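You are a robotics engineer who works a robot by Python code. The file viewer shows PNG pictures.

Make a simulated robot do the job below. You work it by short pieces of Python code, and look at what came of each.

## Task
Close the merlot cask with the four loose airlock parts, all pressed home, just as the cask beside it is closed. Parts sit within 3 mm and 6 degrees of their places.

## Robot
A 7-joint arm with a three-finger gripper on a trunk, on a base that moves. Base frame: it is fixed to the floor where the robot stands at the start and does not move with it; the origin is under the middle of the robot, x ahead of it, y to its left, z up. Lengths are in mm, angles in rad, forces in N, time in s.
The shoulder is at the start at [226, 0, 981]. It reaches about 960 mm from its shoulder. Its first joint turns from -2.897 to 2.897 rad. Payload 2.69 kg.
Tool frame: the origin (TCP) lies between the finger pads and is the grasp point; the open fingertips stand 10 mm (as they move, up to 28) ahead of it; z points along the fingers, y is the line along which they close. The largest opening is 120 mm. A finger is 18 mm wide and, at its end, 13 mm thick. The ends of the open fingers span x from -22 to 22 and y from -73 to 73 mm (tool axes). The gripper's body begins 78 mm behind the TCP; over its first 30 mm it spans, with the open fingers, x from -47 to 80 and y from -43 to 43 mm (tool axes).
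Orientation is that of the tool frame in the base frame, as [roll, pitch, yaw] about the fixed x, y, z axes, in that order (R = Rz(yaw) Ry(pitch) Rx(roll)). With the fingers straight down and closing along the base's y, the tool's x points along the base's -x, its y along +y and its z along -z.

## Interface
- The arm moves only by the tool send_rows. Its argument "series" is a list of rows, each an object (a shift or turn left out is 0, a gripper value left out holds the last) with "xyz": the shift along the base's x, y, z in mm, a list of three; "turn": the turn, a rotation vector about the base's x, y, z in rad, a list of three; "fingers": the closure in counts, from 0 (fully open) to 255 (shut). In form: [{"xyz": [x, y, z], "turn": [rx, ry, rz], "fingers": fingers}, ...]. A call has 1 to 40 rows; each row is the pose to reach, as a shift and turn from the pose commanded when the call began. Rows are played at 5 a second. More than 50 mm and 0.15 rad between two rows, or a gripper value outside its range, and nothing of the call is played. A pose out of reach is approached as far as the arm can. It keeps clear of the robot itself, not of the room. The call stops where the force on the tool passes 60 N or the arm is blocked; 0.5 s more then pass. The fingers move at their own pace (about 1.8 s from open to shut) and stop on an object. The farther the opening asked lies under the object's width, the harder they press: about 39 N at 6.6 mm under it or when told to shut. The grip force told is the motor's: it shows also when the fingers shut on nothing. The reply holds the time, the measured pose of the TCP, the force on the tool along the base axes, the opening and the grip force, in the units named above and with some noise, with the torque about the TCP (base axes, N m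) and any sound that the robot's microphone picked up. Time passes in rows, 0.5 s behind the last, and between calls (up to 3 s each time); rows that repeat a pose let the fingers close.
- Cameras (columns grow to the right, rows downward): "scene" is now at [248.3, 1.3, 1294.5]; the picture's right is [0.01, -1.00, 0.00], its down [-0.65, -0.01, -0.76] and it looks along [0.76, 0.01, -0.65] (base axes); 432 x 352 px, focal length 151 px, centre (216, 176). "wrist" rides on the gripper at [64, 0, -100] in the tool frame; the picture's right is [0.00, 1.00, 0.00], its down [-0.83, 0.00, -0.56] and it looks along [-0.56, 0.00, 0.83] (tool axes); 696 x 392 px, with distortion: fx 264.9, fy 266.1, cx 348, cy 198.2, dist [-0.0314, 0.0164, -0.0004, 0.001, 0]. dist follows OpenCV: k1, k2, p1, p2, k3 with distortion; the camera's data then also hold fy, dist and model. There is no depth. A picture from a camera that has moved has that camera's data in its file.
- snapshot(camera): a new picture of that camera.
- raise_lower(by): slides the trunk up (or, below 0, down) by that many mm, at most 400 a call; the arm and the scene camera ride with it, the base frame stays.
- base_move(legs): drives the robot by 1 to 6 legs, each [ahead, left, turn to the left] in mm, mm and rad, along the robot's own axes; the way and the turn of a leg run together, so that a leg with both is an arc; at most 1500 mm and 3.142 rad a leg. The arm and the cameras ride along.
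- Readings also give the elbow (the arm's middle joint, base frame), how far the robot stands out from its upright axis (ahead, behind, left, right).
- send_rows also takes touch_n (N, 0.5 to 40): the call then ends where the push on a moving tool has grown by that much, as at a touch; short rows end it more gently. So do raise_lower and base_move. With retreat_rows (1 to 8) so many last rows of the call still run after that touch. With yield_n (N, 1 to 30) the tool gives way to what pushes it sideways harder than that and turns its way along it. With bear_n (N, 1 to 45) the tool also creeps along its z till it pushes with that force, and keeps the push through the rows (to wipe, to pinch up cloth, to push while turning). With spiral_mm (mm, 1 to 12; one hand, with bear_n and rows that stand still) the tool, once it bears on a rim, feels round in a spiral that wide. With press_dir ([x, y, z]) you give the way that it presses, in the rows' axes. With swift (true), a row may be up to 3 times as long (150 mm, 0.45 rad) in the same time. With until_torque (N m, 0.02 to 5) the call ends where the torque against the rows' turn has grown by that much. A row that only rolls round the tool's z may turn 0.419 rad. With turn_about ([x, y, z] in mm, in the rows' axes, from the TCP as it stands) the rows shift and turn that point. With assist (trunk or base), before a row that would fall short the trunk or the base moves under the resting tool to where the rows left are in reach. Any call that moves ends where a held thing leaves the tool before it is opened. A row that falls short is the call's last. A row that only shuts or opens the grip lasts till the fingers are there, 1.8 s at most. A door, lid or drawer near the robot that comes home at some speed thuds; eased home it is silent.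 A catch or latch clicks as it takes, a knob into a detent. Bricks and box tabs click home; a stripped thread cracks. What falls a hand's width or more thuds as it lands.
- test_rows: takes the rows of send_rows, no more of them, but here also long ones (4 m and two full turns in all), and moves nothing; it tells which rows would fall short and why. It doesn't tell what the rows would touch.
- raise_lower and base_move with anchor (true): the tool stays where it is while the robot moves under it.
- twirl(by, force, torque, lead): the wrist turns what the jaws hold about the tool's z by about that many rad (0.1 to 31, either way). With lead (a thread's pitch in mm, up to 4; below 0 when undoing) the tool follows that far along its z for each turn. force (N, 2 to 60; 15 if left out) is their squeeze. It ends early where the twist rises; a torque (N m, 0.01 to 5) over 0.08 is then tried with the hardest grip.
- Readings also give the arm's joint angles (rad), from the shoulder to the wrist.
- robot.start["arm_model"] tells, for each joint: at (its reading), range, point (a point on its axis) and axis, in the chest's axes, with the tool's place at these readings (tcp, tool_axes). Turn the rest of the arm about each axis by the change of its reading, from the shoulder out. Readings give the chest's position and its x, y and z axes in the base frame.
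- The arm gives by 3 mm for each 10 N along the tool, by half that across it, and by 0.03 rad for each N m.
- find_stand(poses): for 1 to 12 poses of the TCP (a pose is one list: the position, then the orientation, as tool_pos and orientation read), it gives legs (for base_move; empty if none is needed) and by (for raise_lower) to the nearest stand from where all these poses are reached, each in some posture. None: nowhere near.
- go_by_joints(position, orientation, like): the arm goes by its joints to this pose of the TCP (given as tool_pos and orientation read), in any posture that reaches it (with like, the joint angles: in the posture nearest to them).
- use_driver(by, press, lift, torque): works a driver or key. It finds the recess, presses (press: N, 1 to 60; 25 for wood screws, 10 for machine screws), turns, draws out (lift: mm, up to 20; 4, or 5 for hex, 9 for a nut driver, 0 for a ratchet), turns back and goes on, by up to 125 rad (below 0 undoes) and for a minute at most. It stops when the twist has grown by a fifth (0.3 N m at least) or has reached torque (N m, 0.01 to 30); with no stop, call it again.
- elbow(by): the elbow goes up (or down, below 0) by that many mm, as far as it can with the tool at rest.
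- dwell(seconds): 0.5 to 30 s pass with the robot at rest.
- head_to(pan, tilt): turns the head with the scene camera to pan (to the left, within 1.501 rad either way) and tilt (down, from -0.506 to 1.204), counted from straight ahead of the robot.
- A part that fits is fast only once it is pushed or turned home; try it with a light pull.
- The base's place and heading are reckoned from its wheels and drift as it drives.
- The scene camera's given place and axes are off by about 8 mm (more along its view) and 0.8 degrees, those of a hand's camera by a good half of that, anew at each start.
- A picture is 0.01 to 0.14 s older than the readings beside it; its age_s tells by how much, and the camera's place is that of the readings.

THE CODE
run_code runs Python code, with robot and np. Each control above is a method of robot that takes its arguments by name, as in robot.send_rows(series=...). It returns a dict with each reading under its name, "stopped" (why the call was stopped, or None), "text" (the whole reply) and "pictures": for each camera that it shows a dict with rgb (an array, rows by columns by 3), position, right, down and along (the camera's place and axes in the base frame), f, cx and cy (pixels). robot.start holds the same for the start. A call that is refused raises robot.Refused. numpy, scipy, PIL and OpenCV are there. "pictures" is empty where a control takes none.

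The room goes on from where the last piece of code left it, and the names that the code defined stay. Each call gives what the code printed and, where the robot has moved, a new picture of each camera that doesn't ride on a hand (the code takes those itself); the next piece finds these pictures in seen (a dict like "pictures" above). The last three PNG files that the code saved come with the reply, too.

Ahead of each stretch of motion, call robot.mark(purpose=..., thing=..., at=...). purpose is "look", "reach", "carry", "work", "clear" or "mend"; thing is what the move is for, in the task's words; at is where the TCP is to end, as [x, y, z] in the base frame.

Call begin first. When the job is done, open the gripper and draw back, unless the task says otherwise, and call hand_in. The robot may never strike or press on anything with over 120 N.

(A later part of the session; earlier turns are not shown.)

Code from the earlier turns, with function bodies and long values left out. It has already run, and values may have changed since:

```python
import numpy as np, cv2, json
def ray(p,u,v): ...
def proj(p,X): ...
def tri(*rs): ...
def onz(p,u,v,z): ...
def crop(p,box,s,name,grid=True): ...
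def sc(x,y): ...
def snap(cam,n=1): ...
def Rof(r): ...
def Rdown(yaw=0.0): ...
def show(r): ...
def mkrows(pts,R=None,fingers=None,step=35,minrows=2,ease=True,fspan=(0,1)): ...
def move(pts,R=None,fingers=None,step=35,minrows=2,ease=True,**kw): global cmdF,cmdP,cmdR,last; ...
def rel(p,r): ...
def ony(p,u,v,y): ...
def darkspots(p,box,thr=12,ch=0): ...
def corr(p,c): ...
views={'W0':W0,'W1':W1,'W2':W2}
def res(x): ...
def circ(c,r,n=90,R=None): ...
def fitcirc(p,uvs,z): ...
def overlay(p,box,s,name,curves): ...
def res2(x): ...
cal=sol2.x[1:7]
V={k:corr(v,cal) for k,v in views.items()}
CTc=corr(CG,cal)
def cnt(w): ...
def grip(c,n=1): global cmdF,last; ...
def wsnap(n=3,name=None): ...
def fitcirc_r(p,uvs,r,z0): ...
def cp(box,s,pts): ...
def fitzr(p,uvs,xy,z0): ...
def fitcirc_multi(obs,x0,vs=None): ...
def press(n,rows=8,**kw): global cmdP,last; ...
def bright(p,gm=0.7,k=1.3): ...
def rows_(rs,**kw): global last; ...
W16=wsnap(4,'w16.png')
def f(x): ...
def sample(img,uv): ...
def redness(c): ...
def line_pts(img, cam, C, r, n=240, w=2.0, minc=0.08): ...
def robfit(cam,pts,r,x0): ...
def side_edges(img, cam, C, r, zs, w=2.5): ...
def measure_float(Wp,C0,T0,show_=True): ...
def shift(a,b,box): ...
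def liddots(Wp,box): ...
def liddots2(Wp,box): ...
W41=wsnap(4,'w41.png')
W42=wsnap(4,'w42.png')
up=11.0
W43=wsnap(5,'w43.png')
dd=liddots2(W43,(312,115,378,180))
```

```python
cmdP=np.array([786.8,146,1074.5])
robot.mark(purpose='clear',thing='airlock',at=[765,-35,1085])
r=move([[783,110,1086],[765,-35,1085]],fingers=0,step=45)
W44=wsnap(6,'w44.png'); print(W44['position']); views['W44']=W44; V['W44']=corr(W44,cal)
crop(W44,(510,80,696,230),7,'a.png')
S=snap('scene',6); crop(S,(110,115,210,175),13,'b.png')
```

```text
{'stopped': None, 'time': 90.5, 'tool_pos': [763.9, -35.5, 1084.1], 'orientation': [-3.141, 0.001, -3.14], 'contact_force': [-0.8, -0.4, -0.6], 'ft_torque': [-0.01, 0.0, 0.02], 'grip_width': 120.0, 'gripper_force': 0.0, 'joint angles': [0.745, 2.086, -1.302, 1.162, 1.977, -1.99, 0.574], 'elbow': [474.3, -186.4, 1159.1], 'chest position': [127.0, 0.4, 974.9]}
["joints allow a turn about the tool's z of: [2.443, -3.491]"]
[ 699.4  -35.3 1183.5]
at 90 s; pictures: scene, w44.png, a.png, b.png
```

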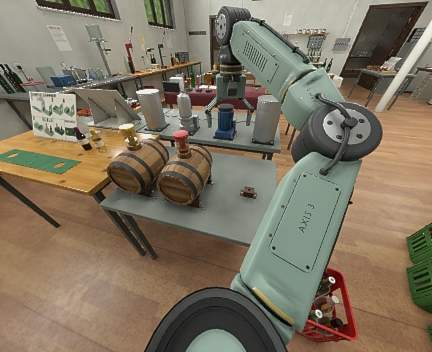

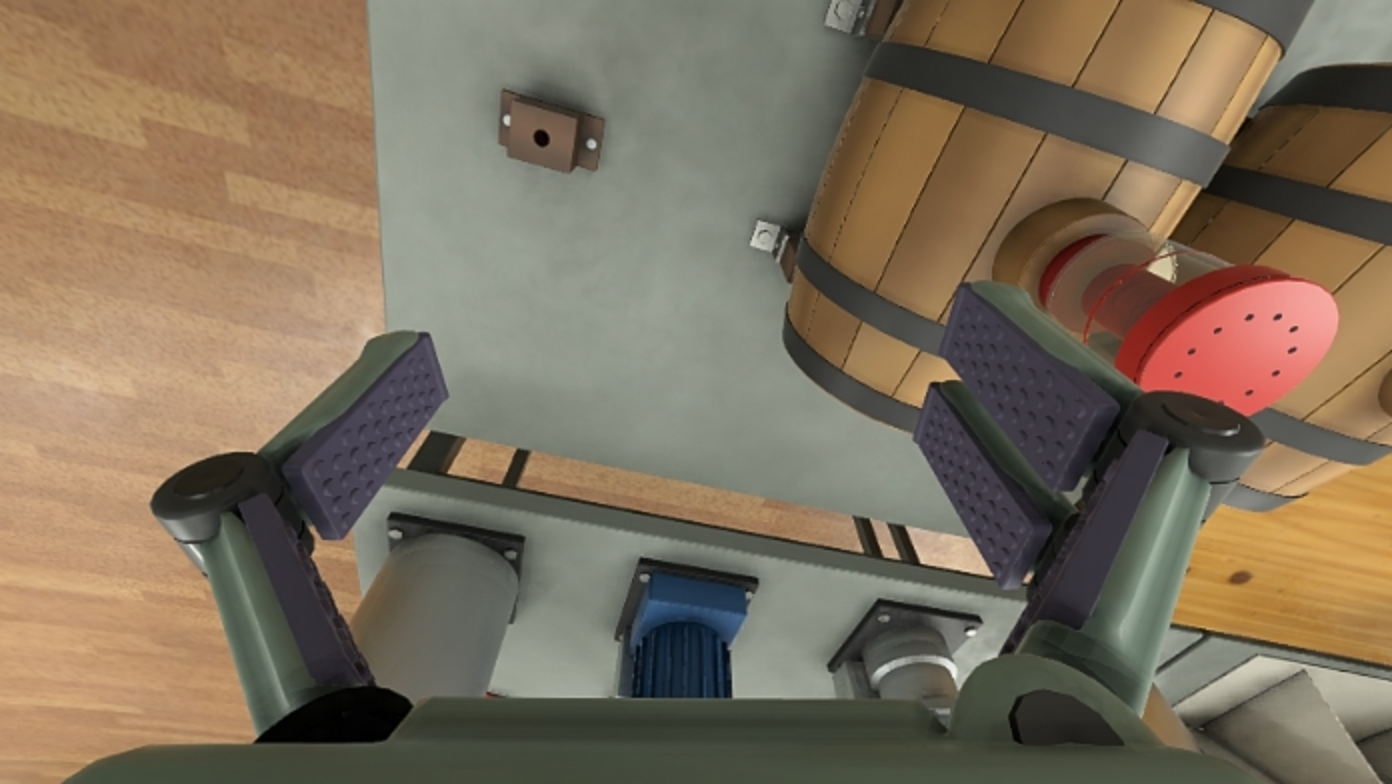

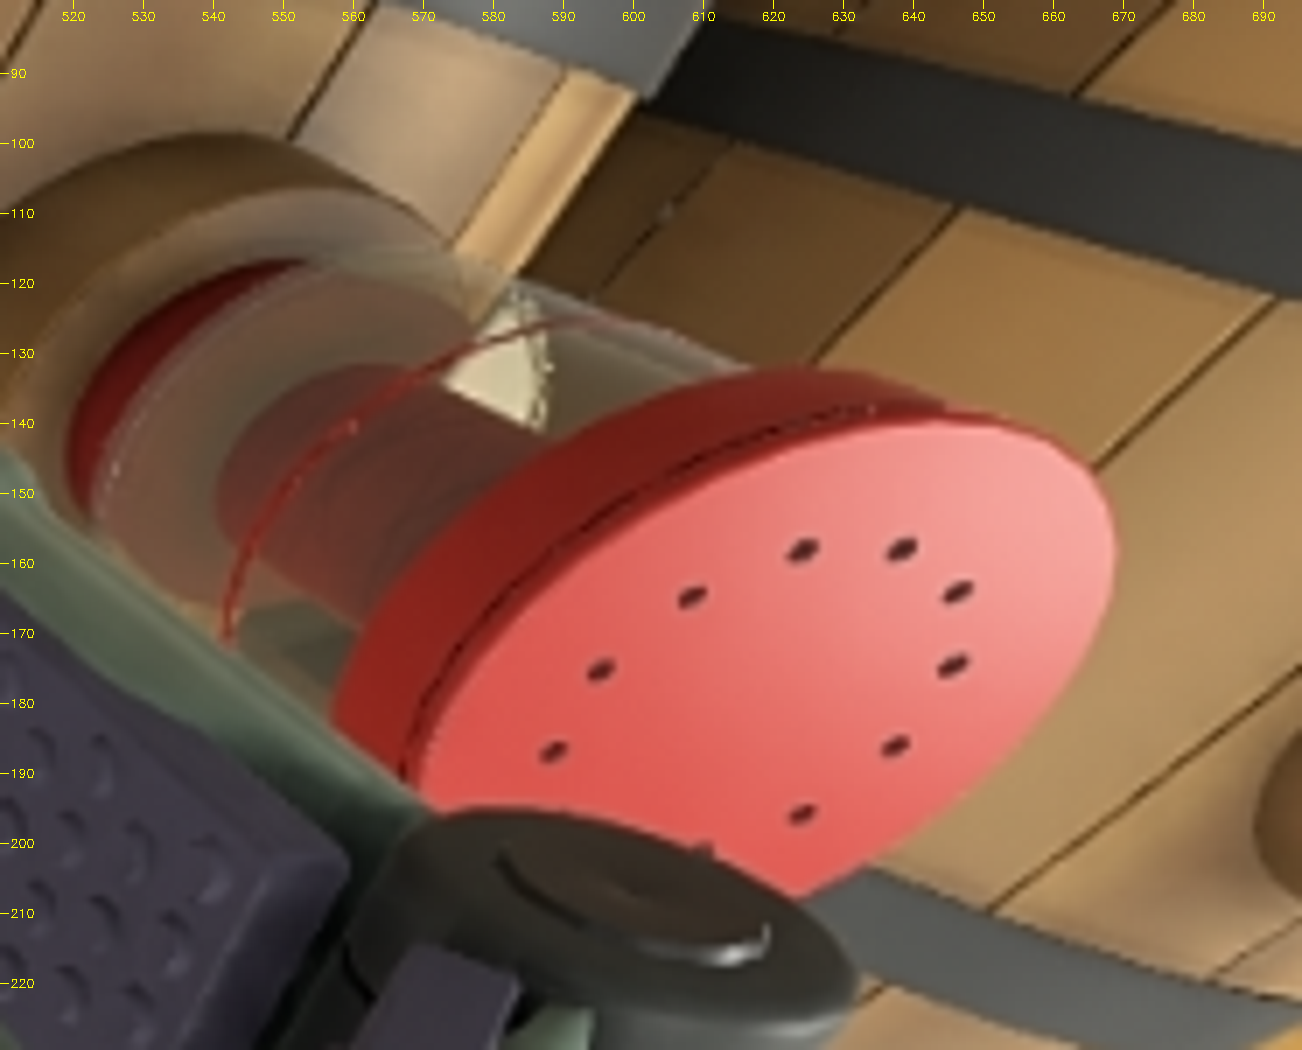

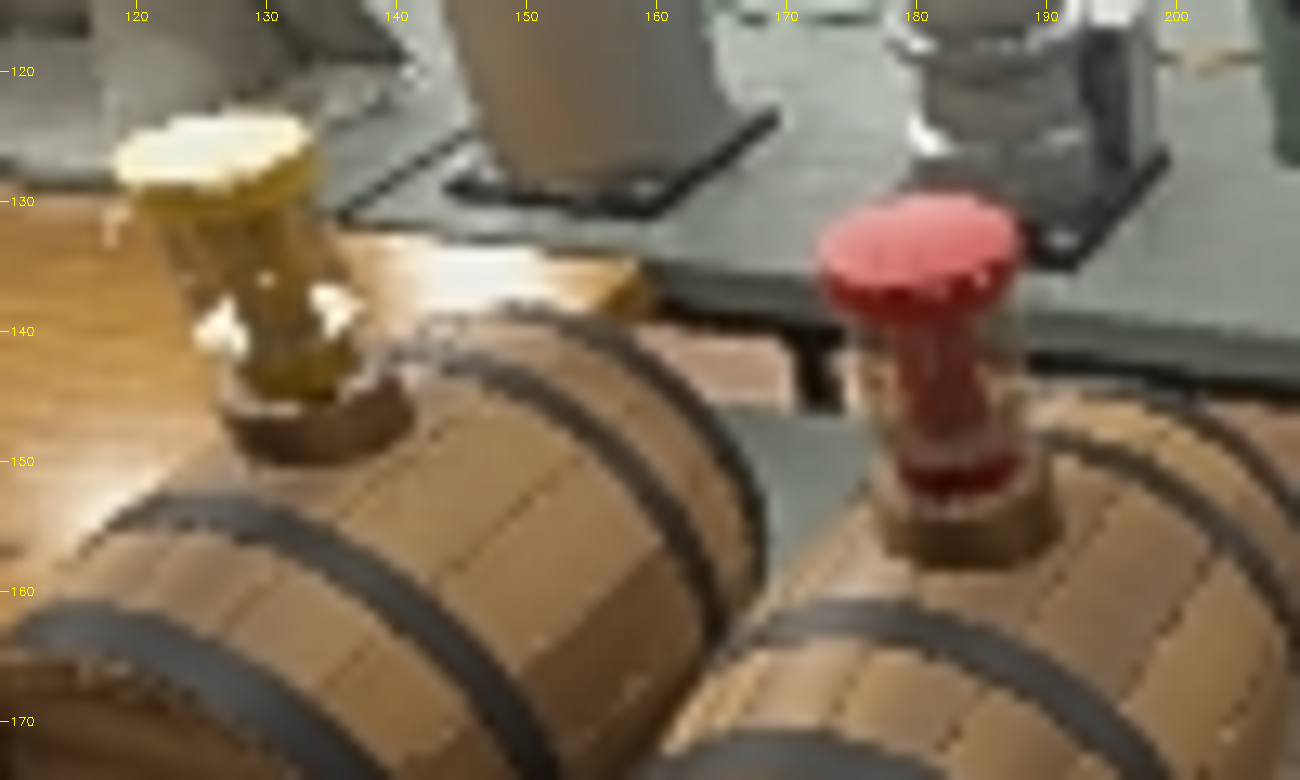

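```python
b44=(510,80); P=V['W44']
ld=cp(b44,7,[(553,752),(600,670),(692,597),(802,550),(902,549),(958,592),(953,665),(895,746),(803,814)])
L,e=fitcirc_r(P,ld,17,1032); print('lid',L,e)
items={'fill':([(228,630),(245,560),(298,482),(400,390),(500,338),(590,320)],26.3,998),
'hole':([(65,470),(95,380),(170,310),(250,267),(300,260),(80,520)],19.5,952),
'collar':([(10,420),(60,335),(150,255),(250,200),(330,187),(400,205),(455,250)],28.8,952),
'float bottom':([(213,490),(240,430),(300,385),(365,364),(230,540)],12.9,973),
'cup bottom':([(90,520),(110,440),(190,340),(290,270),(400,247)],26,970),
'lid lower':([(332,720),(380,600),(480,490),(620,405),(790,368),(870,376)],28.8,1020)}
for n,(pts,r_,z0) in items.items():
    u=cp(b44,7,pts); a,e=fitzr(P,u,L[:2],z0); b,e2=fitcirc_r(P,u,r_,z0)
    print(n,'below lid %.1f r %.1f res %.2f'%(L[2]-a[0],a[1],e),'| free',b-L)
print('reference (W5): collar 80.4, fill 34.3, lid lower 13.0; (W16) collar 81.9 fill 34.9 float bottom 61.2 cup bottom 63.5 lid lower 13.1')
overlay(P,(490,80,696,230),6,'a.png',[circ([*L[:2],L[2]-81],28.8),circ([*L[:2],L[2]-81],19.5),circ([*L[:2],L[2]-34.6],26.3),circ([*L[:2],L[2]-59.5],12.9),circ([*L[:2],L[2]-13],28.8)])
```

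```text
lid [ 787.345  147.155 1031.506] 0.1901998429077274
fill below lid 33.7 r 26.6 res 0.28 | free [ -1.743  -4.257 -29.175]
hole below lid 75.2 r 21.8 res 1.78 | free [ -4.219 -12.535 -62.015]
collar below lid 79.2 r 27.7 res 1.31 | free [  0.645  -2.377 -75.389]
float bottom below lid 60.0 r 13.0 res 0.78 | free [  3.635   5.574 -67.745]
cup bottom below lid 63.9 r 25.2 res 0.72 | free [  0.99    0.27  -63.646]
lid lower below lid 14.0 r 28.3 res 0.33 | free [  2.287   5.651 -19.453]
reference (W5): collar 80.4, fill 34.3, lid lower 13.0; (W16) collar 81.9 fill 34.9 float bottom 61.2 cup bottom 63.5 lid lower 13.1
at 90 s; pictures: a.png
```

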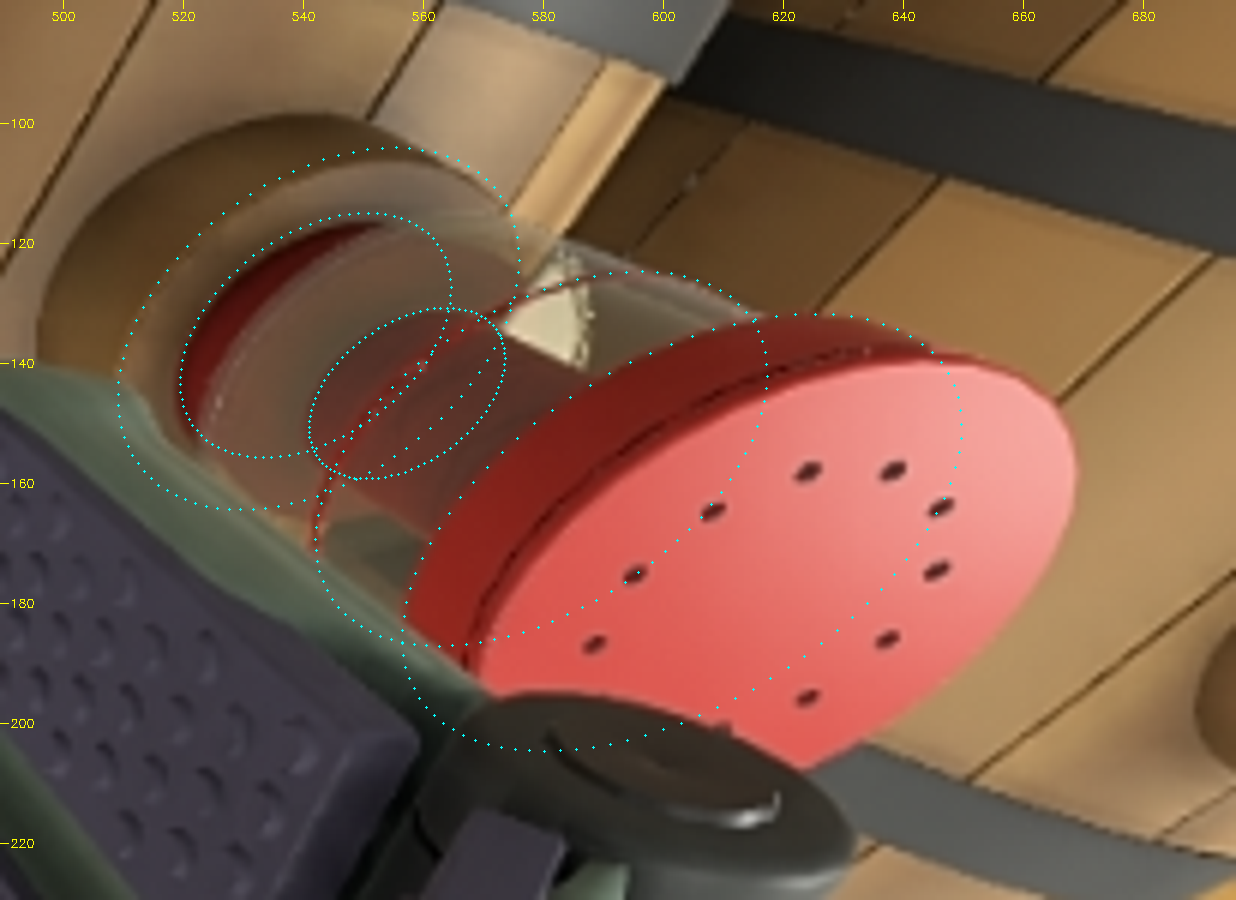

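Request:
hand_in()

```text
Handed in.
```

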